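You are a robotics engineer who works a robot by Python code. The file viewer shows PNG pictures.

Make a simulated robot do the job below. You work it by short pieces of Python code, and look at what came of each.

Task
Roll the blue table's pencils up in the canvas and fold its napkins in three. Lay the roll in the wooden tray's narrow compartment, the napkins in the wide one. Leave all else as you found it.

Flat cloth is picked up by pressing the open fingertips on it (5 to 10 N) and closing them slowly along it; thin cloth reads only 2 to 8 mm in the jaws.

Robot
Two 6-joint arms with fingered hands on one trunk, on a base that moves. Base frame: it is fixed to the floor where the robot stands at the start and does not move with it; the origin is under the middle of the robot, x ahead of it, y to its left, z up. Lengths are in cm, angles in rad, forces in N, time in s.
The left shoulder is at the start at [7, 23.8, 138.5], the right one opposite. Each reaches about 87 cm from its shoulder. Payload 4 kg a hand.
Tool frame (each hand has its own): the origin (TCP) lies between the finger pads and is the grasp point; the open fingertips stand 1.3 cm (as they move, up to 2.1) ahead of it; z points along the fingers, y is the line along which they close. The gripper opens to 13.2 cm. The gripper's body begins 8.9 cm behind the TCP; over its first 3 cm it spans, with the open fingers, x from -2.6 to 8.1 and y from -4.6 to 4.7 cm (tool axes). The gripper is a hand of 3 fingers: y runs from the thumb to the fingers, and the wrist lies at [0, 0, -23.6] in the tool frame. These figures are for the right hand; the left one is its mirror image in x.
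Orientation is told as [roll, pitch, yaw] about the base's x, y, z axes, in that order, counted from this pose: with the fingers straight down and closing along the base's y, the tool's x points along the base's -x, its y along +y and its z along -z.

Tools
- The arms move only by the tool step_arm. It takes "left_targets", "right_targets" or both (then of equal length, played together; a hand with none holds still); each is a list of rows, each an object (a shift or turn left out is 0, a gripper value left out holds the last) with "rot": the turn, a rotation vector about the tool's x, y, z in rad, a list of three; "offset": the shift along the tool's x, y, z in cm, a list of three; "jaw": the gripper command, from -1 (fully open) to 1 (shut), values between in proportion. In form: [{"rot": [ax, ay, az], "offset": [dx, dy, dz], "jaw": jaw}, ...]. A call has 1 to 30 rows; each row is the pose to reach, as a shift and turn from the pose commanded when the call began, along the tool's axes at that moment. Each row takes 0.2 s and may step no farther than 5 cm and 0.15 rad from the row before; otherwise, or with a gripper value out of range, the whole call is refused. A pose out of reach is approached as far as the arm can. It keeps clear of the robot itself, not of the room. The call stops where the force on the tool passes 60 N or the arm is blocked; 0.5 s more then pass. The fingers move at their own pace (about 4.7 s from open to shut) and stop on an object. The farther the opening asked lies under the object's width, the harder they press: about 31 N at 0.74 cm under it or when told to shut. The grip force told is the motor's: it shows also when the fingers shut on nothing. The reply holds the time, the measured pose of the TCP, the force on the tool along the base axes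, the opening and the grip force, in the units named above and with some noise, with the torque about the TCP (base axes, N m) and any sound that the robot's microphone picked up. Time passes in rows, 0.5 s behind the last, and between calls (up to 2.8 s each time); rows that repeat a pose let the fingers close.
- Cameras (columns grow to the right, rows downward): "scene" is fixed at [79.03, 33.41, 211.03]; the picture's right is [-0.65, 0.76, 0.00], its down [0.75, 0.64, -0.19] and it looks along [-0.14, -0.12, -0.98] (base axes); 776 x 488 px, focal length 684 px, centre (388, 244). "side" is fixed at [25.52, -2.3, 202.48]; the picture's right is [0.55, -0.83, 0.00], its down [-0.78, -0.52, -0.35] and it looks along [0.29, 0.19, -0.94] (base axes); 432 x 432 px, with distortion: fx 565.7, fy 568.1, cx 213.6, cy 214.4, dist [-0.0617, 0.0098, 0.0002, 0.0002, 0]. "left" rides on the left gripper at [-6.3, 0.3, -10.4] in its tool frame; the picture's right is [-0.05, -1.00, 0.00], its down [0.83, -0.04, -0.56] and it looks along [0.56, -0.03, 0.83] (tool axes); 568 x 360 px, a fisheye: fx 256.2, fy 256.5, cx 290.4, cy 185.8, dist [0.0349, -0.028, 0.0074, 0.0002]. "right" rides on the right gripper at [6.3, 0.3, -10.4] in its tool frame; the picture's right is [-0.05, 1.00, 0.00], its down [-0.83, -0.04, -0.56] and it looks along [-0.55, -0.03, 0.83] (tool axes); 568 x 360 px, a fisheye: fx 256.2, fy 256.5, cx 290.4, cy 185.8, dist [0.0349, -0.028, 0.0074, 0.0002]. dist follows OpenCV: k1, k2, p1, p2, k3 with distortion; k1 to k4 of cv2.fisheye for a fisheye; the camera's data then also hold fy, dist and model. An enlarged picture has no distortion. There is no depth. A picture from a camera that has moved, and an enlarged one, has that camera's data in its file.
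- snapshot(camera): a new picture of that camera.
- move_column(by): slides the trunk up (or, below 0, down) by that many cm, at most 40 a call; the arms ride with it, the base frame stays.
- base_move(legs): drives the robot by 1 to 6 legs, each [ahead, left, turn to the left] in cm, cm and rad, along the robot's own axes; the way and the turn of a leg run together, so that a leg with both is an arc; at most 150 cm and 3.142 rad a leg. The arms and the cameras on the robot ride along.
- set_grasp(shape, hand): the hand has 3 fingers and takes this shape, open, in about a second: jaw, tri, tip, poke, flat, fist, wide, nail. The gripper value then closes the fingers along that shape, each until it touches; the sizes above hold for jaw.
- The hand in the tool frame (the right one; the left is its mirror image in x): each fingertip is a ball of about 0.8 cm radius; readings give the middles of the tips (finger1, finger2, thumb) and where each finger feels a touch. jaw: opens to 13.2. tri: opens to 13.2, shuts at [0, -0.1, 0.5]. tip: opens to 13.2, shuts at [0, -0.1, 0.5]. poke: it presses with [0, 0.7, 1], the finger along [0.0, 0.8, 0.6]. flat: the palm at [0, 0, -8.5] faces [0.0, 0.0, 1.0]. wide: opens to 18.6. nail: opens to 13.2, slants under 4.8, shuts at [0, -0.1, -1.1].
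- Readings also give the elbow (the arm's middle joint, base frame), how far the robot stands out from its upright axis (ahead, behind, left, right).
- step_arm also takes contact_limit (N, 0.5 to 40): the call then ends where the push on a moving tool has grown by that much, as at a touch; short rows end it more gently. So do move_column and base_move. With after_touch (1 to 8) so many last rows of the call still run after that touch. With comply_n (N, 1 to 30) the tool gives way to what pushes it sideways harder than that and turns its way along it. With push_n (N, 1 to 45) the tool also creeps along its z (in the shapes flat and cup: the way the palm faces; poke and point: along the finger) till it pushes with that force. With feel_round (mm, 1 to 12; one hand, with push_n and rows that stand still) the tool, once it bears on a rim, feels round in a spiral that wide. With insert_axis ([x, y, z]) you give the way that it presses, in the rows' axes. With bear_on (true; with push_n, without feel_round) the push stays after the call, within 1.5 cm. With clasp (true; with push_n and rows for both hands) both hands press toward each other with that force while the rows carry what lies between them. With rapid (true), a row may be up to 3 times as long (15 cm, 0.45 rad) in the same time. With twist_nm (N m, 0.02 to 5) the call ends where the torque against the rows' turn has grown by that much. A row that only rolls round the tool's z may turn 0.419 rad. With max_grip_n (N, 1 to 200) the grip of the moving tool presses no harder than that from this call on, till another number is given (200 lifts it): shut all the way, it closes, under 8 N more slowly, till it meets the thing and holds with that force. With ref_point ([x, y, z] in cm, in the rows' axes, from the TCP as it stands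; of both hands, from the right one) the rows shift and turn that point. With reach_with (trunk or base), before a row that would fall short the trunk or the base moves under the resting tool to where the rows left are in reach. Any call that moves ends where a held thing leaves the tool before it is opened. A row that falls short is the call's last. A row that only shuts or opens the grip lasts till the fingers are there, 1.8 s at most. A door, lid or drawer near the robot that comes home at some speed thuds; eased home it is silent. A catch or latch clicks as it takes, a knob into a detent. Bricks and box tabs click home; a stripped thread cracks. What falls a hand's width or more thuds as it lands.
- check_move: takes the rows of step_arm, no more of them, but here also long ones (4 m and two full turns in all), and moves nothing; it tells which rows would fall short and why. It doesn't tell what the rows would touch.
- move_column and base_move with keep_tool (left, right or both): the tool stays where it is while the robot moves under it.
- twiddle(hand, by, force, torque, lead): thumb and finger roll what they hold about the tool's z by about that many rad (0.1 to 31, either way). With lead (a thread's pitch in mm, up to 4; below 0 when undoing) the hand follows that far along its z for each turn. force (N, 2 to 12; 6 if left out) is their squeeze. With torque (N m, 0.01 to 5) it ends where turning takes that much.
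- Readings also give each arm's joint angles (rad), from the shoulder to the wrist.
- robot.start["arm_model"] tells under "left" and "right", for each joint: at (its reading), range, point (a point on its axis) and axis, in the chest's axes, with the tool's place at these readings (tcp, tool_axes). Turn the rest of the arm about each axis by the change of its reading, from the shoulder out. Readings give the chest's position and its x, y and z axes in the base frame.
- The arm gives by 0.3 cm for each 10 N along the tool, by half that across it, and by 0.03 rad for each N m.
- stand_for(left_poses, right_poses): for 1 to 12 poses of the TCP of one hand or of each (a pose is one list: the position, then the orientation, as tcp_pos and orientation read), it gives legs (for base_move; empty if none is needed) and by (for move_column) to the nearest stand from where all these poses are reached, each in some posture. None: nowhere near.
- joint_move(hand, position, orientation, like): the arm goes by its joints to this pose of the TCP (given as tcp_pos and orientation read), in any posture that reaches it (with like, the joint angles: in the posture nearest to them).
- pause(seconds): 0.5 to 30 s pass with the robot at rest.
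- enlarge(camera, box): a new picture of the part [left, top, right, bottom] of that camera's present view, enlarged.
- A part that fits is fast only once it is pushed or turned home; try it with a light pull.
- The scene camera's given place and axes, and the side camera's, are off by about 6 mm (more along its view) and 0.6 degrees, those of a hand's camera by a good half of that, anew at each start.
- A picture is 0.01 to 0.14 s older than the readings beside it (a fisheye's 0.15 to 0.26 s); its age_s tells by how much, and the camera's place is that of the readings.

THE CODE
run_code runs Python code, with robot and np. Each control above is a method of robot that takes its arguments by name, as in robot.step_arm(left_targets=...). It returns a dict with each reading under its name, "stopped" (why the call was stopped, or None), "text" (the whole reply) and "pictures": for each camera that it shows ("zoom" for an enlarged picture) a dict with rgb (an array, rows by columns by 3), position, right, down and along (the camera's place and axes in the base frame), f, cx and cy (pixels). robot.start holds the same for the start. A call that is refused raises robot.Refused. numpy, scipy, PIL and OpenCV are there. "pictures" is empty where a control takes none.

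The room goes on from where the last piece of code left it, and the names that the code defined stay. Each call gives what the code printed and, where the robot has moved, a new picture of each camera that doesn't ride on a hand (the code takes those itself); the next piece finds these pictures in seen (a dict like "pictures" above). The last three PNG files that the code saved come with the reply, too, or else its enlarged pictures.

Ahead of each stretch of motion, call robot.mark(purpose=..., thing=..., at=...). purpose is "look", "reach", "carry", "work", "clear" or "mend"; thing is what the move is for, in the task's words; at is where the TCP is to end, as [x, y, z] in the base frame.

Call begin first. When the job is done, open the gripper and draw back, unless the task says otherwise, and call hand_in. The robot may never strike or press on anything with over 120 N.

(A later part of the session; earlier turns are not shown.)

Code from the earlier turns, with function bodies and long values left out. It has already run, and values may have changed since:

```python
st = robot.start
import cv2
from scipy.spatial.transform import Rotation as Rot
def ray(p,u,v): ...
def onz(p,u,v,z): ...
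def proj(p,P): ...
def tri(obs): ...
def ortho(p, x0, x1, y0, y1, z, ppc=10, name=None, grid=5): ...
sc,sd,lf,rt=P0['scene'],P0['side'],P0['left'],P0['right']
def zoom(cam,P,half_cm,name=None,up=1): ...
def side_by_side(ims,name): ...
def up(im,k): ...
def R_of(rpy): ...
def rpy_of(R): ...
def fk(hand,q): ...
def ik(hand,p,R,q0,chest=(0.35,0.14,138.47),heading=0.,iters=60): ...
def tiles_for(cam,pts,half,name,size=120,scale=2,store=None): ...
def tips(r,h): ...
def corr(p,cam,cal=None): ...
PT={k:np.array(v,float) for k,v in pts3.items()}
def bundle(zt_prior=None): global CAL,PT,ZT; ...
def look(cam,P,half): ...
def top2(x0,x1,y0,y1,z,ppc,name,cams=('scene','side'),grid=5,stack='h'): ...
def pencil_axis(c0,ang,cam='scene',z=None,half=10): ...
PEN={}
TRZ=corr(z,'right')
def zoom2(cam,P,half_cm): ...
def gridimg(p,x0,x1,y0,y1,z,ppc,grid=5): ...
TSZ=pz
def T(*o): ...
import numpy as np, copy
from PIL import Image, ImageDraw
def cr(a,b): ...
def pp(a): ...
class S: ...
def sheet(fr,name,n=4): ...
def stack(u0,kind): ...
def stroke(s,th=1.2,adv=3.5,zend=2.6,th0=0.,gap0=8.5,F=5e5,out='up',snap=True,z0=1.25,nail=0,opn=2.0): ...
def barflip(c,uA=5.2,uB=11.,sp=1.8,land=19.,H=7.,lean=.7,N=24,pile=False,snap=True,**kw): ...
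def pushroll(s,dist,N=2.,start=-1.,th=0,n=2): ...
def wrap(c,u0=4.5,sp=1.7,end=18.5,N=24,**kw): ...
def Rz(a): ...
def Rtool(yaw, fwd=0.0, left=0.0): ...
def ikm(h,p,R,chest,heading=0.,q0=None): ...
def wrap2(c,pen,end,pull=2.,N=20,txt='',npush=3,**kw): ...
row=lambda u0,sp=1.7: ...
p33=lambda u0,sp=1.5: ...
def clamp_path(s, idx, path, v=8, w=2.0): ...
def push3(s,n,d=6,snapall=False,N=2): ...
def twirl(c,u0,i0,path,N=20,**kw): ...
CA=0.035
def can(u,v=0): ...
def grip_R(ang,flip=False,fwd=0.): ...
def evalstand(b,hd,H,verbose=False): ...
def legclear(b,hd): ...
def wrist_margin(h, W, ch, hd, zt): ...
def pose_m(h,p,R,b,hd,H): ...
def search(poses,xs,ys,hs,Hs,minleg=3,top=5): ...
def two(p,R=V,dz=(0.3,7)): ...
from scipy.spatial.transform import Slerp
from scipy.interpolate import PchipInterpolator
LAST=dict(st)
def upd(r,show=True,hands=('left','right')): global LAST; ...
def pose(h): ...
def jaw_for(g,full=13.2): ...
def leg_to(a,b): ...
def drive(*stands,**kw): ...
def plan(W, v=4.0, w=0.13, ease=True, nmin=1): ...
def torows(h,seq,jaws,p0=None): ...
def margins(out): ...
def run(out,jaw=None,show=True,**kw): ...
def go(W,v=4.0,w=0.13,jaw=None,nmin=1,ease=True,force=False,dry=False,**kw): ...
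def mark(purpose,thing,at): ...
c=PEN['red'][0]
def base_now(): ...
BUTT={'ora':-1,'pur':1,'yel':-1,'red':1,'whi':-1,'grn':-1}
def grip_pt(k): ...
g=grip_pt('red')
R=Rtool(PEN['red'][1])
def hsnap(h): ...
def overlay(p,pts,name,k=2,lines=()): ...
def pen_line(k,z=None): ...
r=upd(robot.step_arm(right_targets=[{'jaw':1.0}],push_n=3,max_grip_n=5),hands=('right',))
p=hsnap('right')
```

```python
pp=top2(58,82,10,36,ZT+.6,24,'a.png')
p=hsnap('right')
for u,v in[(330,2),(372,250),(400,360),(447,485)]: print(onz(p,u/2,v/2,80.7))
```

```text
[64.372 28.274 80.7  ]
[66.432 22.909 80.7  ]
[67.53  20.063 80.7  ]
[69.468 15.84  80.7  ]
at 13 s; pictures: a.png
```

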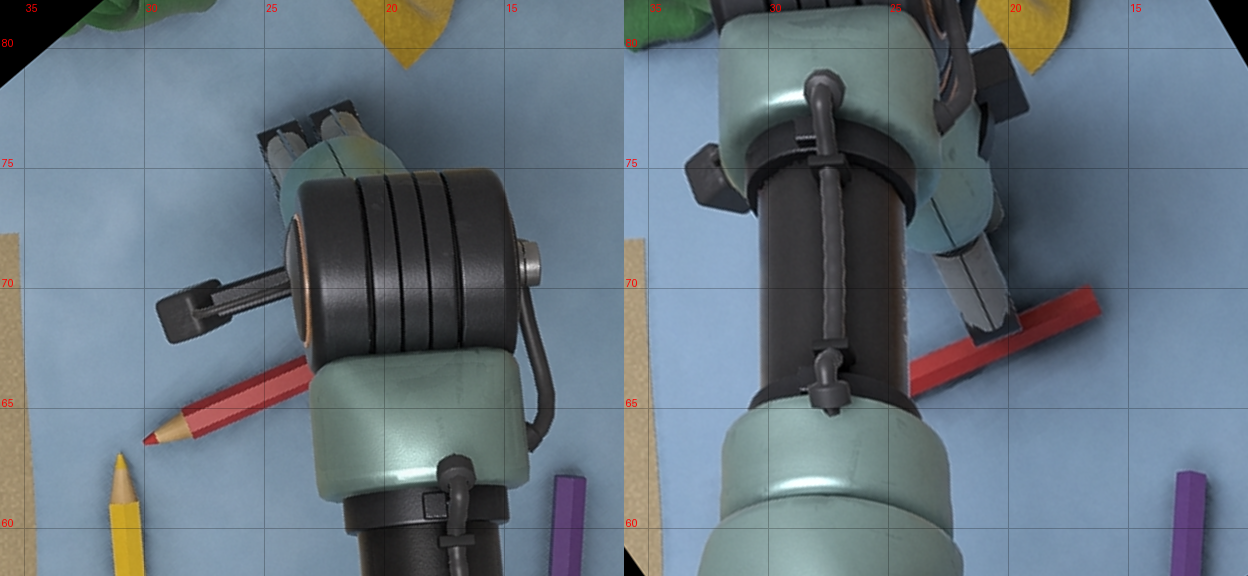

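```python
def cmask(im,k):
    hsv=cv2.cvtColor(np.ascontiguousarray(im),cv2.COLOR_RGB2HSV).astype(int); H,S,Vv=hsv[...,0],hsv[...,1],hsv[...,2]
    return {'red':((H<5)|(H>172))&(S>110),'ora':(H>=6)&(H<17)&(S>150),'yel':(H>=19)&(H<32)&(S>140),'pur':(H>125)&(H<155)&(S>70),
            'grn':(H>50)&(H<80)&(S>75)&(Vv>50),'whi':(S<32)&(Vv>150)}[k]
def fit_pen(p,k,c0,ang,z,span=4.5,wid=2.0):
    ppc=20; im=ortho(p,c0[0]-10,c0[0]+10,c0[1]-10,c0[1]+10,z,ppc); m0=cmask(im,k)
    H,W=m0.shape; X,Y=np.meshgrid(c0[0]+10-(np.arange(H)+.5)/ppc,c0[1]+10-(np.arange(W)+.5)/ppc,indexing='ij'); c=np.array(c0[:2],float)
    for it in range(4):
        d=np.array([np.cos(ang),np.sin(ang)]); n=np.array([-d[1],d[0]])
        a=(X-c[0])*d[0]+(Y-c[1])*d[1]; b=(X-c[0])*n[0]+(Y-c[1])*n[1]
        m=m0&(np.abs(a)<span)&(np.abs(b)<(wid if it==0 else 1.1))
        if m.sum()<ppc**2*3: return None
        kf=np.polyfit(a[m],b[m],1); c=c+n*kf[1]; ang+=np.arctan(kf[0])
    return c,ang,m.sum()/ppc**2/(2*span)
ZT=80.1
PEN['red']=(np.array([66.52,23.15]),-1.161)
def grab(k,R=None,flip=False):
    c,a=PEN[k]; f=fit_pen(hsnap('right'),k,c,a,ZT+.65); print('seen',f,'planned',c,a)
    if f is None or np.linalg.norm(f[0]-c)>1.0 or abs(f[1]-a)>.15: print('CHECK'); return False
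    PEN[k]=(f[0]-np.array([0,.04]),f[1]); g=grip_pt(k); R=Rtool(f[1]+(np.pi if flip else 0)) if R is None else R
    r=go({'right':[([g[0],g[1],ZT+.5],R),([g[0],g[1],ZT-.9],R)]},v=[1.0,.25],ease=False,contact_limit=2.5)
    r=upd(robot.step_arm(right_targets=[{'jaw':1.0}],push_n=3,max_grip_n=5),hands=('right',))
    print(r['right_fingertips'], tips(r,'right')[:,2]); return r['right_finger_gap']>.6
g=grip_pt('red'); R=Rtool(PEN['red'][1]); p0,R0=pose('right')
mark('mend','red pencil',[g[0],g[1],ZT])
r=go({'right':[(p0+[0,0,2.5],R0),([(p0[0]+g[0])/2,(p0[1]+g[1])/2,ZT+4],R),([g[0],g[1],ZT+3.3],R)]},v=1.5,jaw=lambda N,kn:[1.,1.]+[jaw_for(2.5)]*(N-2))
print(grab('red'))
p=hsnap('right'); overlay(p,list(tips(LAST,'right')),'h.png')
```

```text
r [66.58, 22.67, 83.58] [0.0, 0.004, -1.161] F [0.0, 0.5, -0.4] gap 2.41 grip 0.1
   right joints allow a turn about the tool's z of: [3.142, -2.793]
seen (array([66.377, 23.088]), np.float64(-1.1618228635517838), np.float64(1.3608333333333333)) planned [66.52 23.15] -1.161
STOPPED: stopped in row 8 (right hand): the force on the tool changed by as much as was asked; the commanded pose now lies on the row's line, as far along as the tool got
r [66.63, 22.61, 79.72] [0.0, -0.003, -1.161] F [0.1, 0.3, 1.2] gap 2.45 grip 0.1
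   right_touch: [[1.38, 1.66, -0.27], -, [0.01, -2.19, -0.27]] | right joints allow a turn about the tool's z of: [3.142, -2.793] | stopped in row 8 (right hand): the force on the tool changed by as much as was asked; the commanded pose now lies on the row's line, as far along as the tool got
r [66.62, 22.6, 79.62] [0.0, -0.003, -1.161] F [0.2, 0.7, 3.7] gap 1.12 grip 4.3
   right_touch: [[1.2, 0.87, -0.76], [-1.2, 0.83, -0.8], [0.0, -1.0, -0.96]] | right joints allow a turn about the tool's z of: [3.142, -2.793]
[[1.15, 1.17, -1.2], [-1.28, 1.23, -1.19], [-0.02, -1.42, -1.33]] [80.817 80.814 80.95 ]
True
at 20 s; pictures: scene, side, h.png
```

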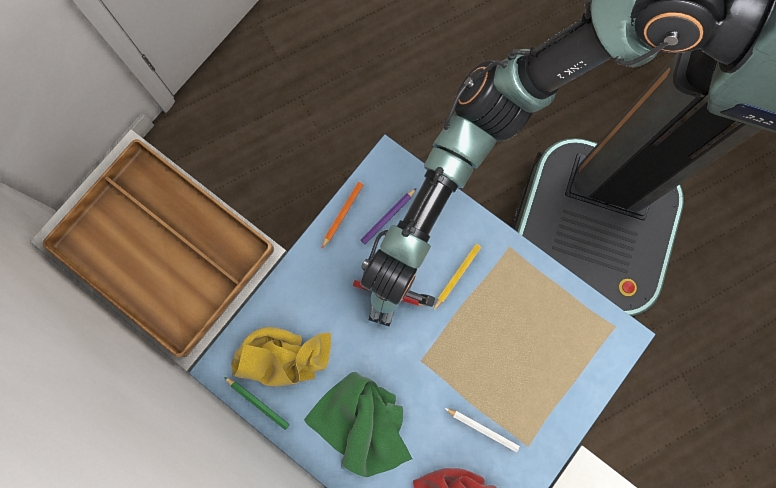

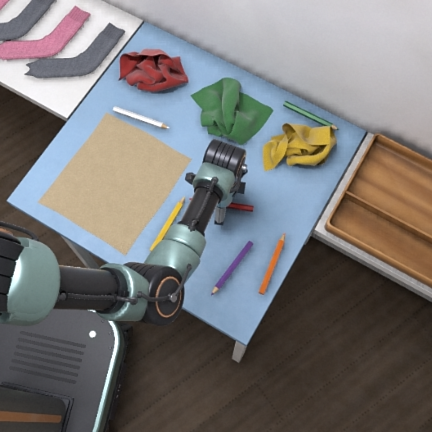

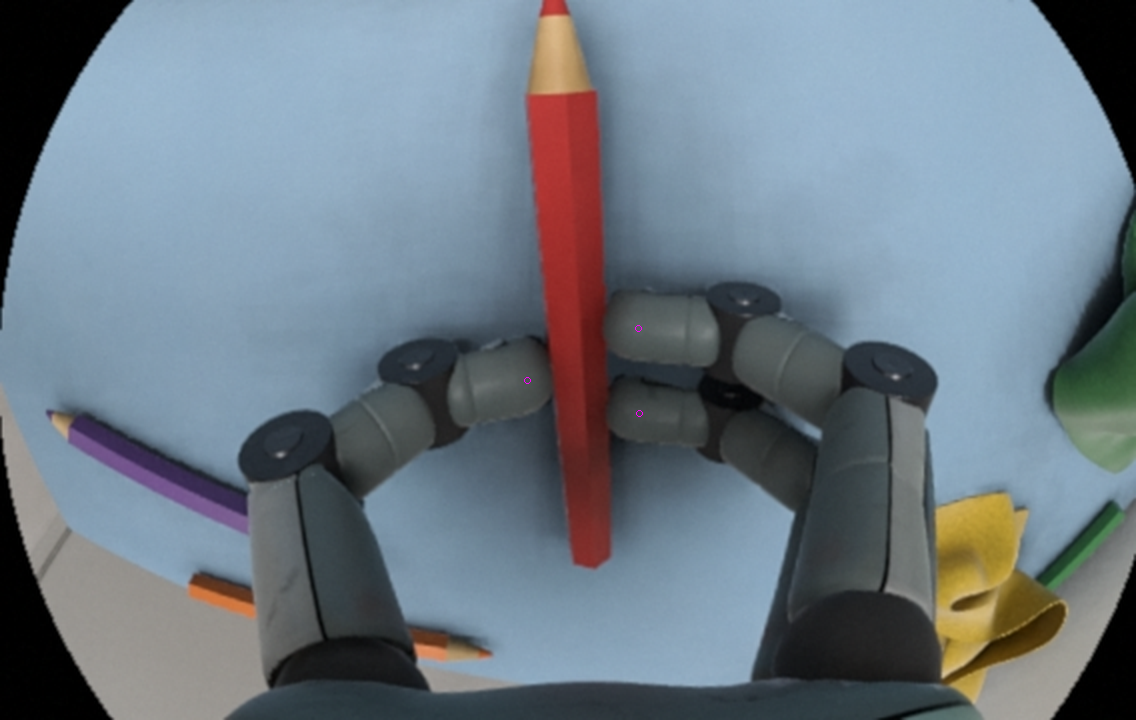

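```python
sg,names,s=bundle(80.0); ZT=80.0
print({k:PT[k].round(2) for k in('c1','c2','c3','c4','tFR','tNL','tNR')})
CO=(PT['c2'][:2]+PT['c3'][:2])/2+[.15,0]
RP=Rtool(-np.pi/2+CA)
def place(k,u,z,v_off,mid=None):
    p0,R0=pose('right'); t=can(u,v_off)+[.08,0]; mark('carry',{'red':'red','ora':'orange','pur':'purple','yel':'yellow','whi':'white','grn':'green'}[k]+' pencil',[t[0],t[1],z])
    sl=Slerp([0,1],Rot.from_matrix([R0,RP])); d=np.r_[t,0]-np.r_[p0[:2],0]
    W=[(p0+[0,0,1.6],R0),(p0+d*.12+[0,0,4.6],sl(.15).as_matrix()),(p0+d*.9+[0,0,5],sl(.97).as_matrix()),([t[0],t[1],z+1.6],RP)]
    r=go({'right':W},v=[.8,2.5,4,2],w=.13,show=False)
    if r.get('stopped') or r['right_finger_gap']<.6: upd(r); raise RuntimeError('lost')
    return go({'right':[([t[0],t[1],z],RP)]},v=.7)
r=place('red',12.9,ZT+.1,-.5)
p=hsnap('right'); overlay(p,list(tips(LAST,'right')),'h.png',lines=[[[*can(12.9,-12),80.6],[*can(12.9,12),80.6]]])
```

```text
cost 12.690259633464887 n 134 ZT 80.01329626144847 +- 0.05150485810930897
{'c1': array([44.09, 34.4 , 80.14]), 'c2': array([72.28, 35.3 , 80.09]), 'c3': array([71.32, 60.44, 80.11]), 'c4': array([43.15, 59.53, 80.13]), 'tFR': array([102.15,   3.75,  79.99]), 'tNL': array([39.48, 66.04, 80.  ]), 'tNR': array([42.41,  1.05, 79.96])}
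r [59.21, 46.95, 80.05] [-0.002, 0.002, -1.539] F [-0.7, 0.3, -0.2] gap 1.1 grip 5.4
   right_touch: [[1.18, 0.63, -1.09], [-1.2, 0.56, -1.06], [-0.09, -0.82, -1.04]] | right joints allow a turn about the tool's z of: [2.618, -3.316]
at 24 s; pictures: scene, side, h.png
```

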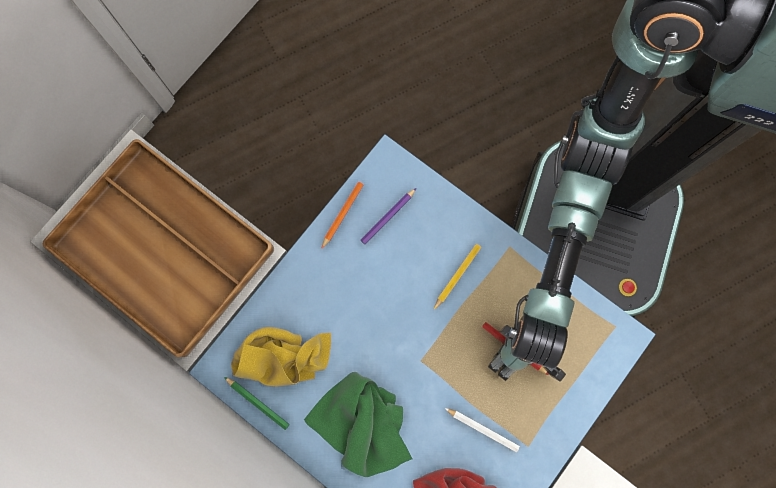

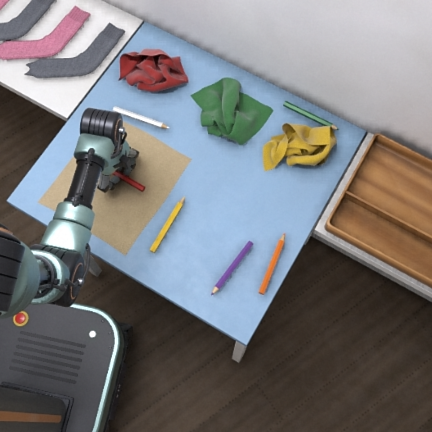

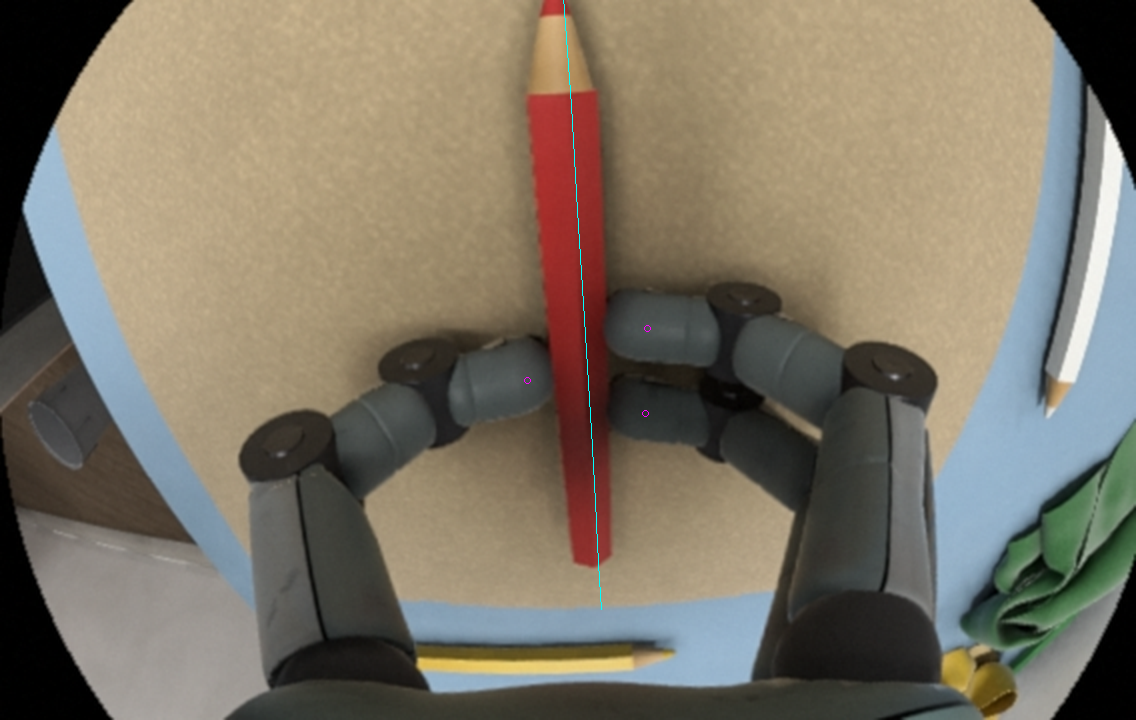

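```python
NAME={'red':'red','ora':'orange','pur':'purple','yel':'yellow','whi':'white','grn':'green'}
def release_and_reach(kprev,k,flip=False):
    p0,R0=pose('right'); mark('clear',NAME[kprev]+' pencil',p0+[0,0,2])
    upd(robot.step_arm(right_targets=[{'jaw':jaw_for(2.5)}]),hands=('right',))
    g=grip_pt(k); R=Rtool(PEN[k][1]+(np.pi if flip else 0)); mark('reach',NAME[k]+' pencil',[g[0],g[1],ZT-.3])
    sl=Slerp([0,1],Rot.from_matrix([R0,R])); d=np.r_[g,0]-np.r_[p0[:2],0]
    return go({'right':[(p0+[0,0,2],R0),(np.r_[(p0+d*.15)[:2],ZT+5.2],sl(.15).as_matrix()),(np.r_[(p0+d*.9)[:2],ZT+5],sl(.95).as_matrix()),([g[0],g[1],ZT+3.3],R)]},v=[1.2,3,4.2,2],w=.135)
def grab(k,R=None,flip=False):
    c,a=PEN[k]; f=fit_pen(hsnap('right'),k,c,a,ZT+.65); print('seen',f,'planned',c,a)
    if f is None or np.linalg.norm(f[0]-c)>1.0 or abs(f[1]-a)>.15: print('CHECK'); return False
    PEN[k]=(f[0]-np.array([0,.04]),f[1]); g=grip_pt(k); R=Rtool(f[1]+(np.pi if flip else 0)) if R is None else R
    r=go({'right':[([g[0],g[1],ZT+.1],R),([g[0],g[1],ZT-.8],R)]},v=[1.0,.25],ease=False,contact_limit=2.5,show=False)
    print('touch at',r['right_tcp_pos'],r.get('right_touch'))
    if r['right_tcp_pos'][2]>ZT+.1: print('CHECK: early touch'); return False
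    r=upd(robot.step_arm(right_targets=[{'jaw':1.0}],push_n=3,max_grip_n=5),hands=('right',))
    return r['right_finger_gap']>.6
release_and_reach('red','yel')
print(fit_pen(look('scene',[*can(12.9),80.7],10),'red',can(12.9),CA-np.pi/2,80.7), can(12.9))
ok=grab('yel'); print(ok)
if ok:
    r=place('yel',11.25,ZT+1.2,+.5)
    p=hsnap('right'); overlay(p,list(tips(LAST,'right')),'h.png')
```

```text
r [59.19, 46.96, 80.08] [-0.002, 0.002, -1.539] F [-0.5, 0.5, -0.1] gap 2.38 grip 0.0
   left_mean force: [-0.11, -0.12, 0.01] | right_mean force: [-0.38, 0.4, -0.2] | right joints allow a turn about the tool's z of: [2.618, -3.316]
r [55.03, 30.24, 83.3] [-0.002, 0.003, 0.091] F [-0.1, 0.7, -0.1] gap 2.39 grip 0.1
   right joints allow a turn about the tool's z of: [4.189, -1.745]
(array([59.002, 47.419]), np.float64(-1.5364430204836221), np.float64(1.2427777777777778)) [59.06  47.421]
seen (array([55.549, 30.059]), np.float64(0.09669240235951271), np.float64(1.1486111111111112)) planned [55.522 30.37 ] 0.08624539793991107
touch at [55.09, 30.11, 79.69] [None, None, [0.0, -2.3, -0.29]]
r [55.06, 30.1, 79.63] [0.003, -0.003, 0.089] F [0.5, 0.4, 1.7] gap 1.16 grip 5.7
   right_touch: [[1.2, 0.76, -0.85], [-1.16, 0.64, -0.99], [0.0, -0.81, -1.17]] | right joints allow a turn about the tool's z of: [4.189, -1.745]
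True
r [60.76, 48.0, 81.23] [0.002, 0.0, -1.532] F [0.2, 0.6, -0.2] gap 0.91 grip 4.5
   right_touch: [[1.21, 0.59, -1.13], [-1.05, 0.56, -1.02], [-0.03, -0.79, -1.03]] | right joints allow a turn about the tool's z of: [2.618, -3.316]
at 39 s; pictures: scene, side, h.png
```

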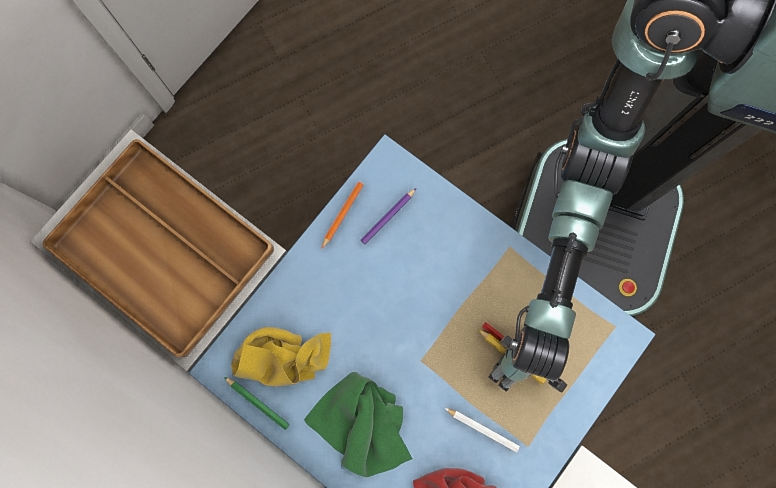

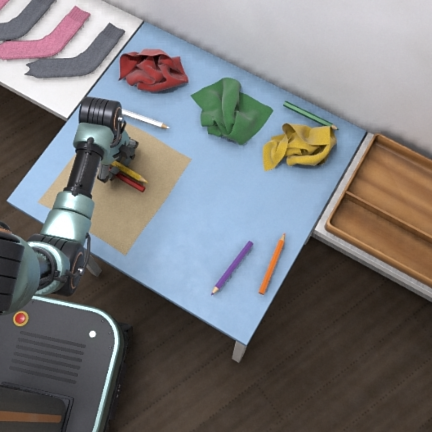

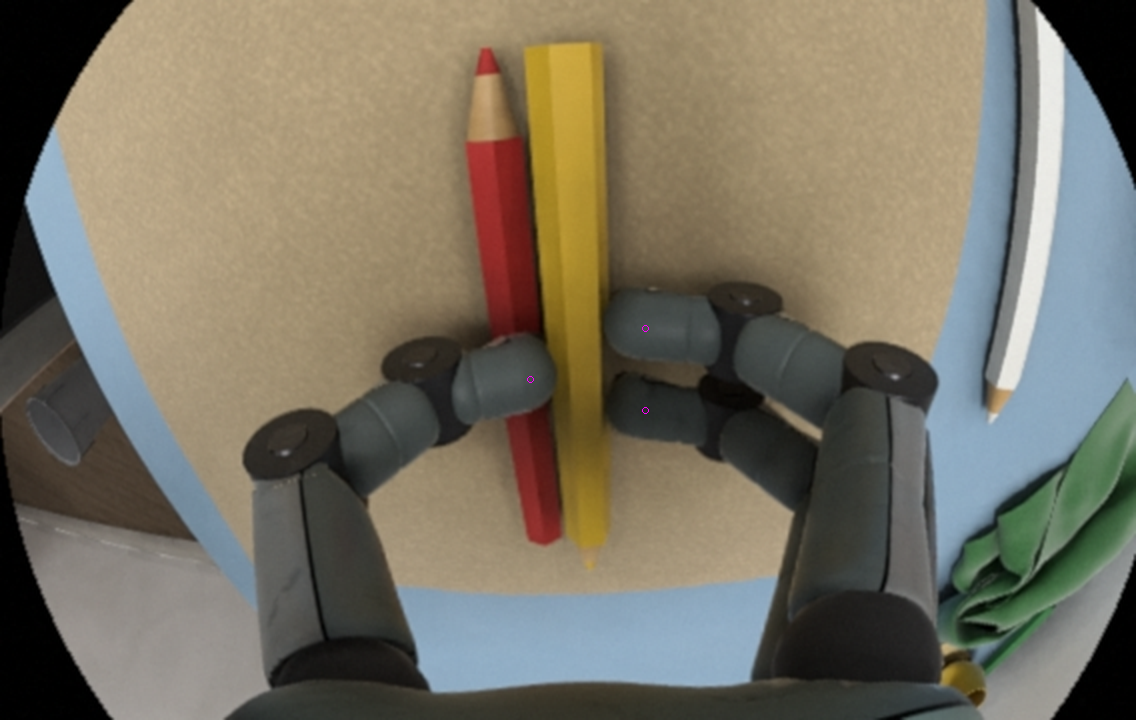

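```python
release_and_reach('yel','pur')
pz=top2(52,74,34,62,ZT+.7,22,'a.png',cams=('scene',))
ok=grab('pur'); print(ok)
print(fit_pen(pz[0],'yel',can(11.25),CA-np.pi/2,80.7), can(11.25))
```

```text
r [60.77, 47.99, 81.24] [0.002, 0.0, -1.532] F [0.3, 0.4, 0.1] gap 2.32 grip 0.1
   left_mean force: [-0.05, -0.06, 0.04] | right_mean force: [0.28, 0.57, -0.18] | right joints allow a turn about the tool's z of: [2.618, -3.316]
r [55.18, 12.62, 83.3] [-0.002, 0.003, -0.061] F [0.0, 0.0, 0.0] gap 2.36 grip 0.2
   right joints allow a turn about the tool's z of: [4.014, -1.92]
seen (array([54.66 , 12.566]), np.float64(-0.06312435968986418), np.float64(1.25)) planned [54.667 12.69 ] -0.06054503060550001
touch at [55.15, 12.51, 79.7] [[0.9, 1.69, -0.24], None, None]
r [55.12, 12.58, 79.65] [-0.002, 0.003, -0.061] F [-0.2, 0.6, 2.1] gap 1.08 grip 4.9
   right_touch: [[1.02, 0.72, -0.89], [-1.17, 0.74, -1.05], [0.04, -0.88, -1.18]] | right joints allow a turn about the tool's z of: [4.189, -1.745]
True
(array([60.71 , 47.479]), np.float64(-1.5515724273118874), np.float64(0.8791666666666667)) [60.709 47.479]
at 48 s; pictures: scene, side, a.png
```

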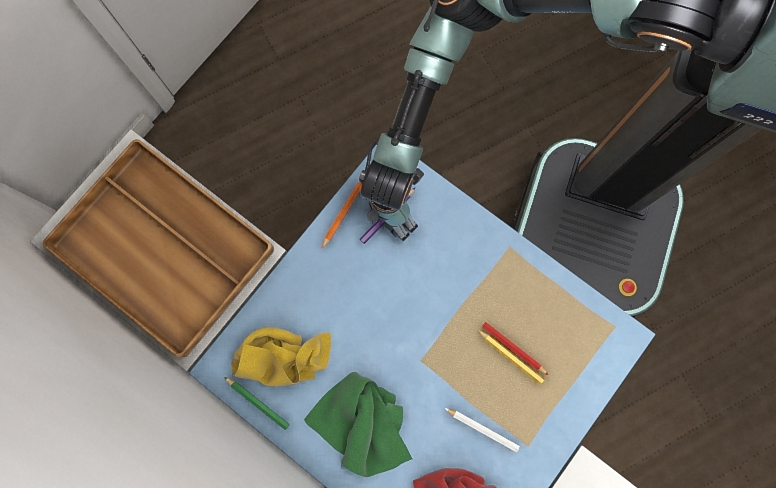

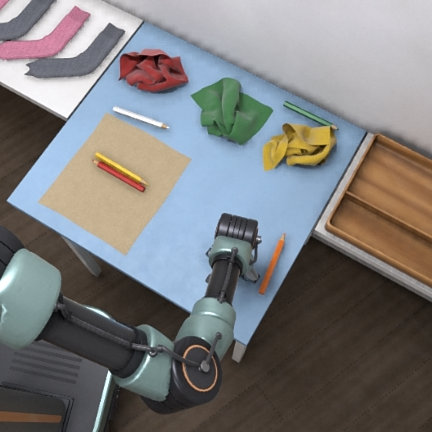

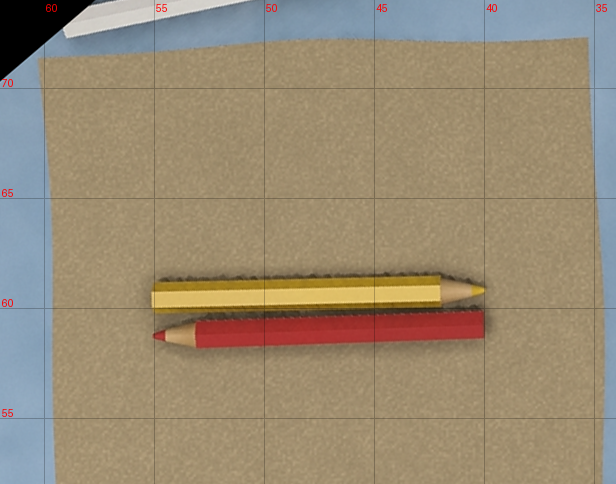

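```python
r=place('pur',9.6,ZT+1.2,-.5)
release_and_reach('pur','ora')
pz=top2(52,74,34,62,ZT+.7,22,'a.png',cams=('scene',))
print(fit_pen(pz[0],'pur',can(9.6),CA-np.pi/2,80.7), can(9.6))
ok=grab('ora'); print(ok)
```

```text
r [62.51, 47.03, 81.21] [0.003, 0.002, -1.538] F [0.0, 0.7, -0.4] gap 1.04 grip 4.6
   right_touch: [[1.11, 0.59, -1.15], [-1.16, 0.62, -1.06], [0.02, -0.81, -1.08]] | right joints allow a turn about the tool's z of: [2.618, -3.316]
r [62.48, 47.02, 81.22] [0.002, 0.002, -1.538] F [0.0, 0.7, -0.7] gap 2.39 grip 0.0
   left_mean force: [-0.16, -0.03, -0.01] | right_mean force: [-0.04, 0.78, -0.47] | right joints allow a turn about the tool's z of: [2.618, -3.316]
r [60.28, 5.52, 83.31] [0.003, 0.004, 0.188] F [0.2, 1.3, -0.1] gap 2.41 grip 0.1
   right joints allow a turn about the tool's z of: [4.538, -1.396]
(array([62.314, 47.535]), np.float64(-1.5292006803371583), np.float64(1.2983333333333333)) [62.358 47.536]
seen (array([60.75 ,  5.514]), np.float64(0.1833850113354266), np.float64(1.1791666666666667)) planned [60.731  5.611] 0.18549989626636026
touch at [60.24, 5.34, 79.7] [[1.05, 1.86, -0.25], None, [0.08, -2.03, -0.24]]
r [60.27, 5.42, 79.64] [-0.003, 0.0, 0.18] F [0.3, 1.1, 1.6] gap 1.2 grip 4.9
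   right_touch: [[1.12, 0.83, -0.87], [-1.09, 1.05, -0.71], [-0.01, -0.78, -1.2]] | right joints allow a turn about the tool's z of: [4.712, -1.222]
True
at 62 s; pictures: scene, side, a.png
```

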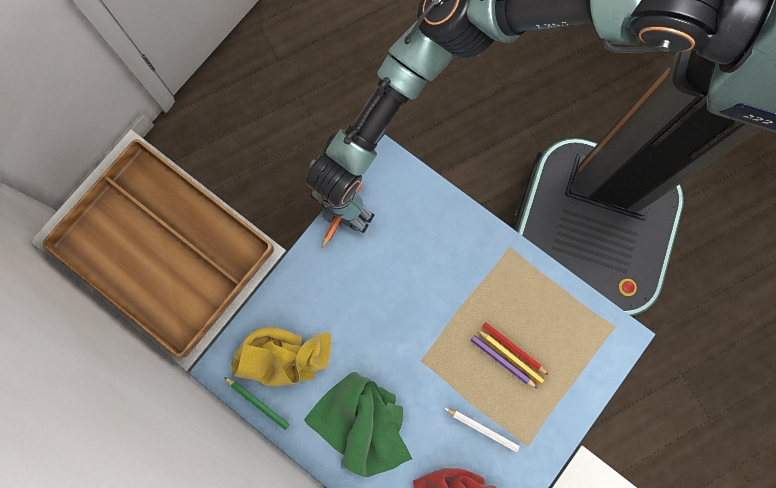

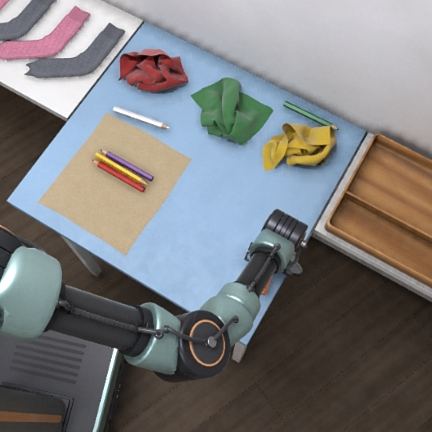

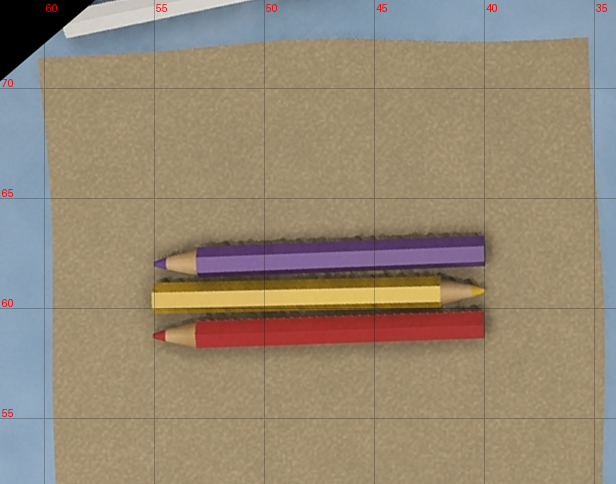

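```python
r=place('ora',8.0,ZT+1.2,+.5)
p0,R0=pose('right'); mark('clear','orange pencil',p0+[0,0,2])
upd(robot.step_arm(right_targets=[{'jaw':jaw_for(2.5)}]),hands=('right',))
k='whi'; g=grip_pt(k); R=Rtool(PEN[k][1]); mark('reach','white pencil',[g[0],g[1],ZT-.3])
W={'right':[(p0+[0,0,2.2],R0),(np.r_[(p0[:2]+g)/2,ZT+4.6],Rtool(-1.45)),([g[0],g[1],ZT+3.3],R)]}
out=go({'right':W['right']+[([g[0],g[1],ZT-.4],R)]},dry=True)
# finger joints in the tool frame from the hand camera (discs of the thumb at x=+0.9)
camt=dict(rt); camt.update(position=np.array([6.3,.3,-10.4]),right=np.array([-.054,.9985,0]),down=np.array([-.8314,-.0445,-.5538]),along=np.array([-.553,-.0308,.8327]))
def atx(u,v,x):
    o,d=ray(camt,u/2,v/2); return (o+d*(x-o[0])/d[0]).round(2)
print('open thumb',atx(268,452,1.0),atx(295,365,.9),'fingers',atx(930,380,2.2),atx(893,298,2.1))
print('nail thumb',atx(287,442,1.0),atx(418,360,.9),'fingers',atx(888,366,2.2),atx(743,298,2.1))
print('shut nail thumb',atx(315,433,1.0),atx(457,354,.9))
```

```text
r [63.99, 48.08, 81.18] [0.0, 0.0, -1.541] F [0.1, 0.3, -0.1] gap 0.95 grip 4.7
   right_touch: [[1.12, 0.49, -1.08], [-1.23, 0.52, -1.24], [-0.06, -0.79, -0.96]] | right joints allow a turn about the tool's z of: [2.618, -3.316]
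r [63.97, 48.09, 81.16] [-0.002, 0.0, -1.541] F [0.0, 0.8, -0.5] gap 2.55 grip 0.1
   left_mean force: [-0.14, 0.07, 0.0] | right_mean force: [0.05, 0.61, 0.07] | right joints allow a turn about the tool's z of: [2.618, -3.316]
rows 6 margins {'right': (0.08, 5, 1.77, [0.94, -0.02, 0.0, 0.11, -0.02, -1.05, 0.2])}
right hand would fall short: row 6 (row 6: the arm is stretched; short by 1.9 cm and 0.0 rad; the last pose is in reach with the trunk moved by -15.0 cm; with reach_with the robot looks for a place from which the rows are in reach)
right fingertips at the last pose, as now bent (base frame): [[75.9, 53.9, 80.8], [76.4, 51.5, 80.8], [72.1, 51.8, 80.9]]
open thumb [ 1.   -5.57 -4.55] [ 0.9  -6.58 -1.46] fingers [ 2.2   5.43 -4.89] [ 2.1   6.49 -1.87]
nail thumb [ 1.   -5.28 -4.27] [ 0.9  -3.44 -1.55] fingers [ 2.2   4.86 -4.46] [ 2.1   3.16 -1.8 ]
shut nail thumb [ 1.   -4.77 -4.02] [ 0.9  -2.61 -1.39]
at 69 s; pictures: scene, side
```

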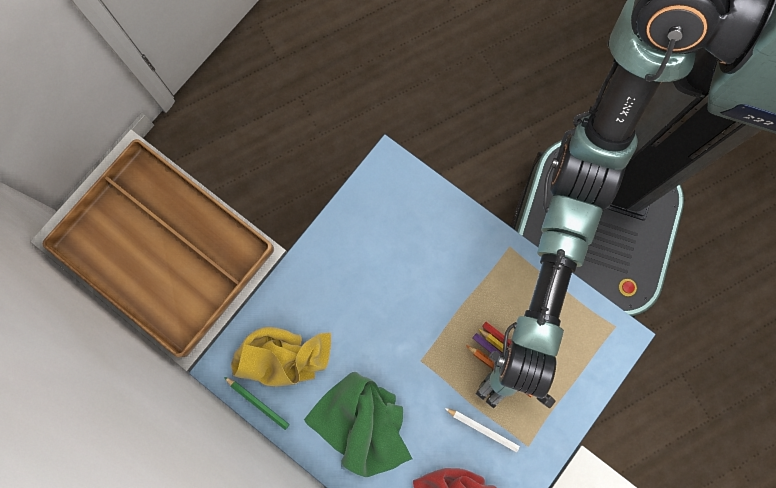

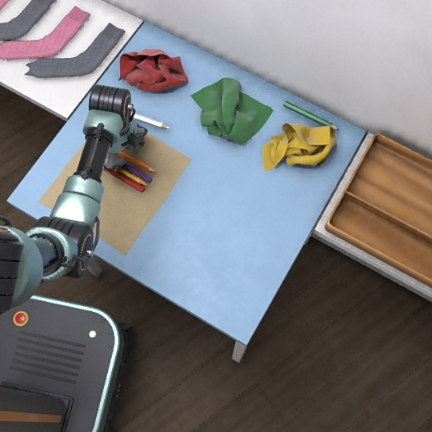

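```python
r=go({'right':[(p0+[0,0,2.2],R0),(np.r_[p0[:2]*.65+g*.35,ZT+8],Rtool(-1.48)),([g[0],g[1],ZT+10.5],R)]},v=[1.2,3,3])
r=upd(robot.move_column(by=-7)); print(r['chest position'])
ok=grab('whi'); print(ok)
if ok:
    r=place('whi',6.4,ZT+1.2,+.5)
    p=hsnap('right'); overlay(p,list(tips(LAST,'right')),'h.png')
```

```text
r [74.28, 52.21, 90.58] [0.005, -0.005, -1.363] F [0.3, 0.5, -0.1] gap 2.55 grip 0.1
   right joints allow a turn about the tool's z of: [2.793, -3.142]
l [29.03, 94.93, 92.38] [-0.002, 0.003, 0.382] F [0.0, 0.1, -0.2] gap 13.19 grip 0.1
r [74.19, 52.26, 83.65] [0.007, -0.005, -1.363] F [0.1, 0.3, -0.6] gap 2.55 grip 0.1
[8.81, 50.17, 131.52]
seen (array([74.164, 51.641]), np.float64(-1.3656731987894237), np.float64(1.2205555555555554)) planned [74.365 51.683] -1.3661656777744235
touch at [74.05, 52.14, 79.72] None
r [74.07, 52.13, 79.67] [0.002, 0.002, -1.363] F [-0.1, 0.0, 3.7] gap 1.03 grip 5.2
   right_touch: [[1.19, 0.47, -1.17], [-1.23, 0.67, -0.77], [0.03, -0.91, -1.07]] | right joints allow a turn about the tool's z of: [2.793, -3.142]
True
r [65.63, 48.17, 81.16] [-0.002, 0.002, -1.536] F [0.2, 0.8, -0.4] gap 0.97 grip 5.6
   right_touch: [[1.23, 0.48, -1.04], [-1.1, 0.55, -0.93], [0.08, -0.78, -1.07]] | right joints allow a turn about the tool's z of: [2.618, -3.316]
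at 80 s; pictures: scene, side, h.png
```

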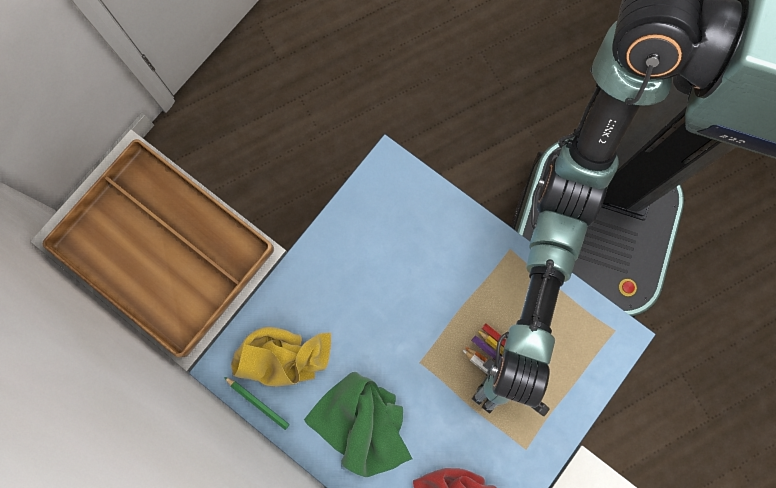

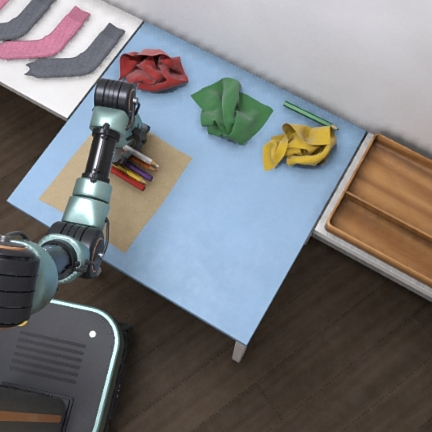

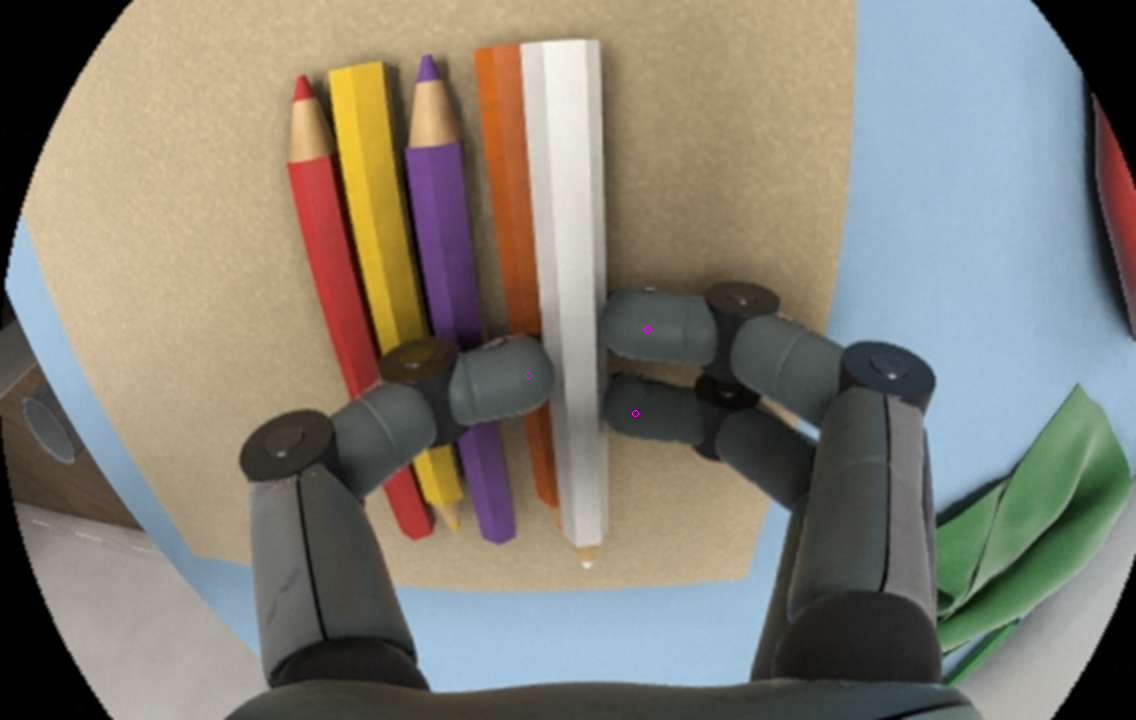

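View /workdir/runs/start0/tray.png

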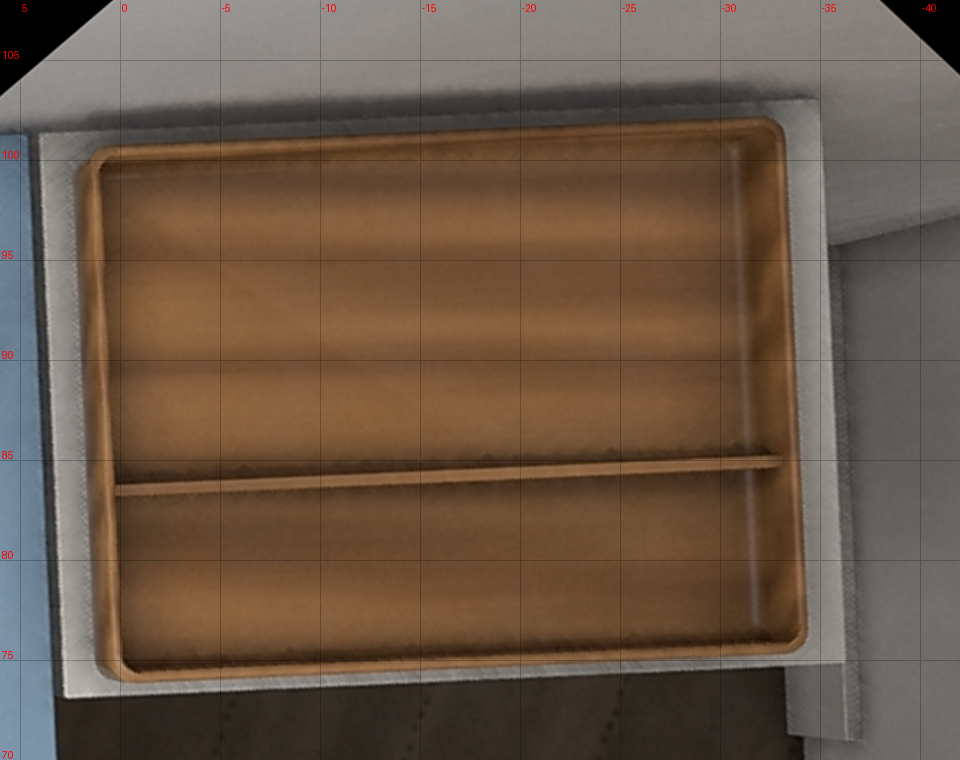

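```python
p=hsnap('right')
for k,u in(('red',12.9),('yel',11.25),('pur',9.6)): print(k,fit_pen(p,k,can(u)+[.5,0],CA-np.pi/2,80.7),can(u))
for u,v in[(478,50),(505,200),(538,495)]: print('orange near edge',onz(p,u/2,v/2,80.7))
for u,v in[(521,44),(598,40),(560,540),(604,540)]: print('white edges',onz(p,u/2,v/2,82.3))
top2(40,76,31,65,ZT+.3,17,'a.png')
TRZ2=corr(robot.start['pictures']['right'],'right')
def recal(z,cam,old):  # re-correct an already corrected picture with the newest calibration
    inv={cam:np.zeros(6)}; B=np.array([z['right'],z['down'],z['along']]).T; B0=B@Rot.from_rotvec(old[3:]).as_matrix().T
    q=dict(z); q['position']=z['position']-B0@old[:3]; q['right'],q['down'],q['along']=B0.T; return corr(q,cam)
TRZn=recal(TRZ,'right',np.array([-0.138,0.159,-0.813,-0.005,-0.002,-0.001])); TSZn=recal(TSZ,'scene',np.array([-0.165,-0.209,0.608,0.006,0,-0.001]))
print(T((TRZn,217,298),(TSZn,215,360)), onz(TRZn,245/2,260/2,0), onz(TRZn,1025/2,192/2,0))
print('shelf',T((TSZn,118,489),(TRZn,315,765)),T((TSZn,511,56),(TRZn,86,360)))
print('rim',T((TSZn,1044,500),(TRZn,1001,357)),T((TSZn,698,928),(TRZn,958,765)),T((TSZn,173,493),(TRZn,355,800)),T((TSZn,924,649),(TRZn,975,526)),T((TSZn,411,241),(TRZn,245,579)))
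```

```text
red (array([59.051, 47.403]), np.float64(-1.5497566055722998), np.float64(0.7655555555555555)) [59.06  47.421]
yel (array([60.589, 47.457]), np.float64(-1.5561281386854924), np.float64(0.9255555555555556)) [60.709 47.479]
pur (array([62.122, 47.511]), np.float64(-1.5614922155173554), np.float64(0.8836111111111111)) [62.358 47.536]
orange near edge [63.327 55.325 80.7  ]
orange near edge [63.699 51.898 80.7  ]
orange near edge [63.847 42.31  80.7  ]
white edges [64.423 55.312 82.3  ]
white edges [65.798 55.341 82.3  ]
white edges [64.612 41.969 82.3  ]
white edges [65.978 41.953 82.3  ]
(array([105.78, -77.1 ,   8.5 ]), [0.2, 0.2]) [104.246 -76.285   0.   ] [100.125  29.794   0.   ]
shelf (array([104.04, -37.13,  80.02]), [0.02, 0.02]) (array([ 74.84, -38.42,  80.01]), [0.13, 0.13])
rim (array([74.35, -0.24, 84.11]), [0.12, 0.12]) (array([100.21,   1.07,  83.92]), [0.02, 0.02]) (array([101.67, -32.72,  84.04]), [0.08, 0.08]) (array([83.54,  0.08, 83.33]), [0.09, 0.09]) (array([ 85.15, -33.58,  83.18]), [0.07, 0.07])
at 80 s; pictures: a.png
```

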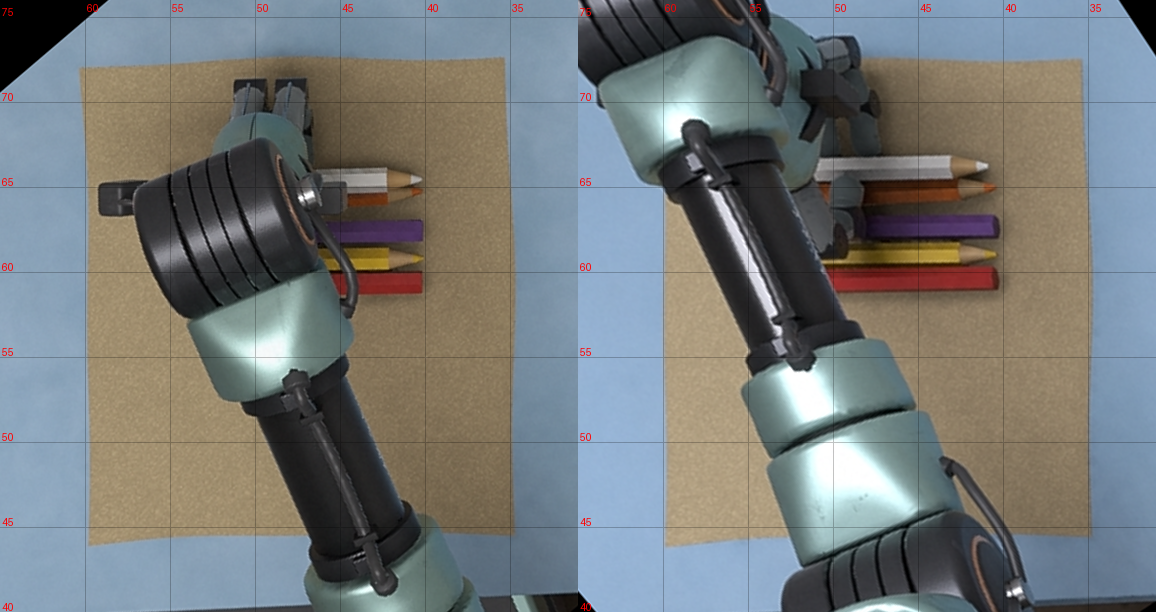

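```python
p0,R0=pose('right')
r=go({'right':[(p0+[.55,0,0],R0)]},v=.5,show=False)
p0,R0=pose('right'); mark('clear','white pencil',p0+[0,0,10])
upd(robot.step_arm(right_targets=[{'jaw':jaw_for(2.5)}]),hands=('right',))
f=pencil_axis([97.8,17],-1.52); f2=pencil_axis([97.8,17],-1.52,'side'); print(f,f2); PEN['grn']=(f[0],-1.515)
Rg=Rtool(-np.pi/2,.2); Rg2=Rtool(0,.3)
pG=two(can(4.8),dz=(1.5,7))+[('right',[97.8,19,ZT+1.3],Rg),('right',[97.8,19,ZT+1.3],Rg2),('right',[96.3,19,ZT+1.3],Rtool(0,.1)),('right',[96,19,ZT+9],Rg)]
print(search(pG,range(16,33,2),range(32,48,2),(.3,.4,.5,.6,.7),(131.5,)))
```

```text
r [66.19, 48.17, 81.18] [-0.002, 0.002, -1.536] F [0.3, 0.5, -0.4] gap 2.28 grip 0.0
   left_mean force: [0.03, 0.05, -0.07] | right_mean force: [0.24, 0.46, -0.45] | right joints allow a turn about the tool's z of: [2.618, -3.316]
(array([97.816, 16.943]), np.float64(-1.5091683591476366), np.float64(15.075050550822429), np.float64(1.4050617283950617)) (array([97.815, 17.074]), np.float64(-1.5204225335618025), np.float64(15.136467024538335), np.float64(1.7667901234567902))
[(np.float64(0.167), 18, 34, 0.6, 131.5, 9.2), (np.float64(0.148), 18, 32, 0.6, 131.5, 10.4), (np.float64(0.147), 18, 36, 0.6, 131.5, 8.1), (np.float64(0.145), 18, 32, 0.7, 131.5, 11.4), (np.float64(0.141), 20, 36, 0.6, 131.5, 6.5)]
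at 82 s; pictures: scene, side, 160_zoom.png, 161_zoom.png
```

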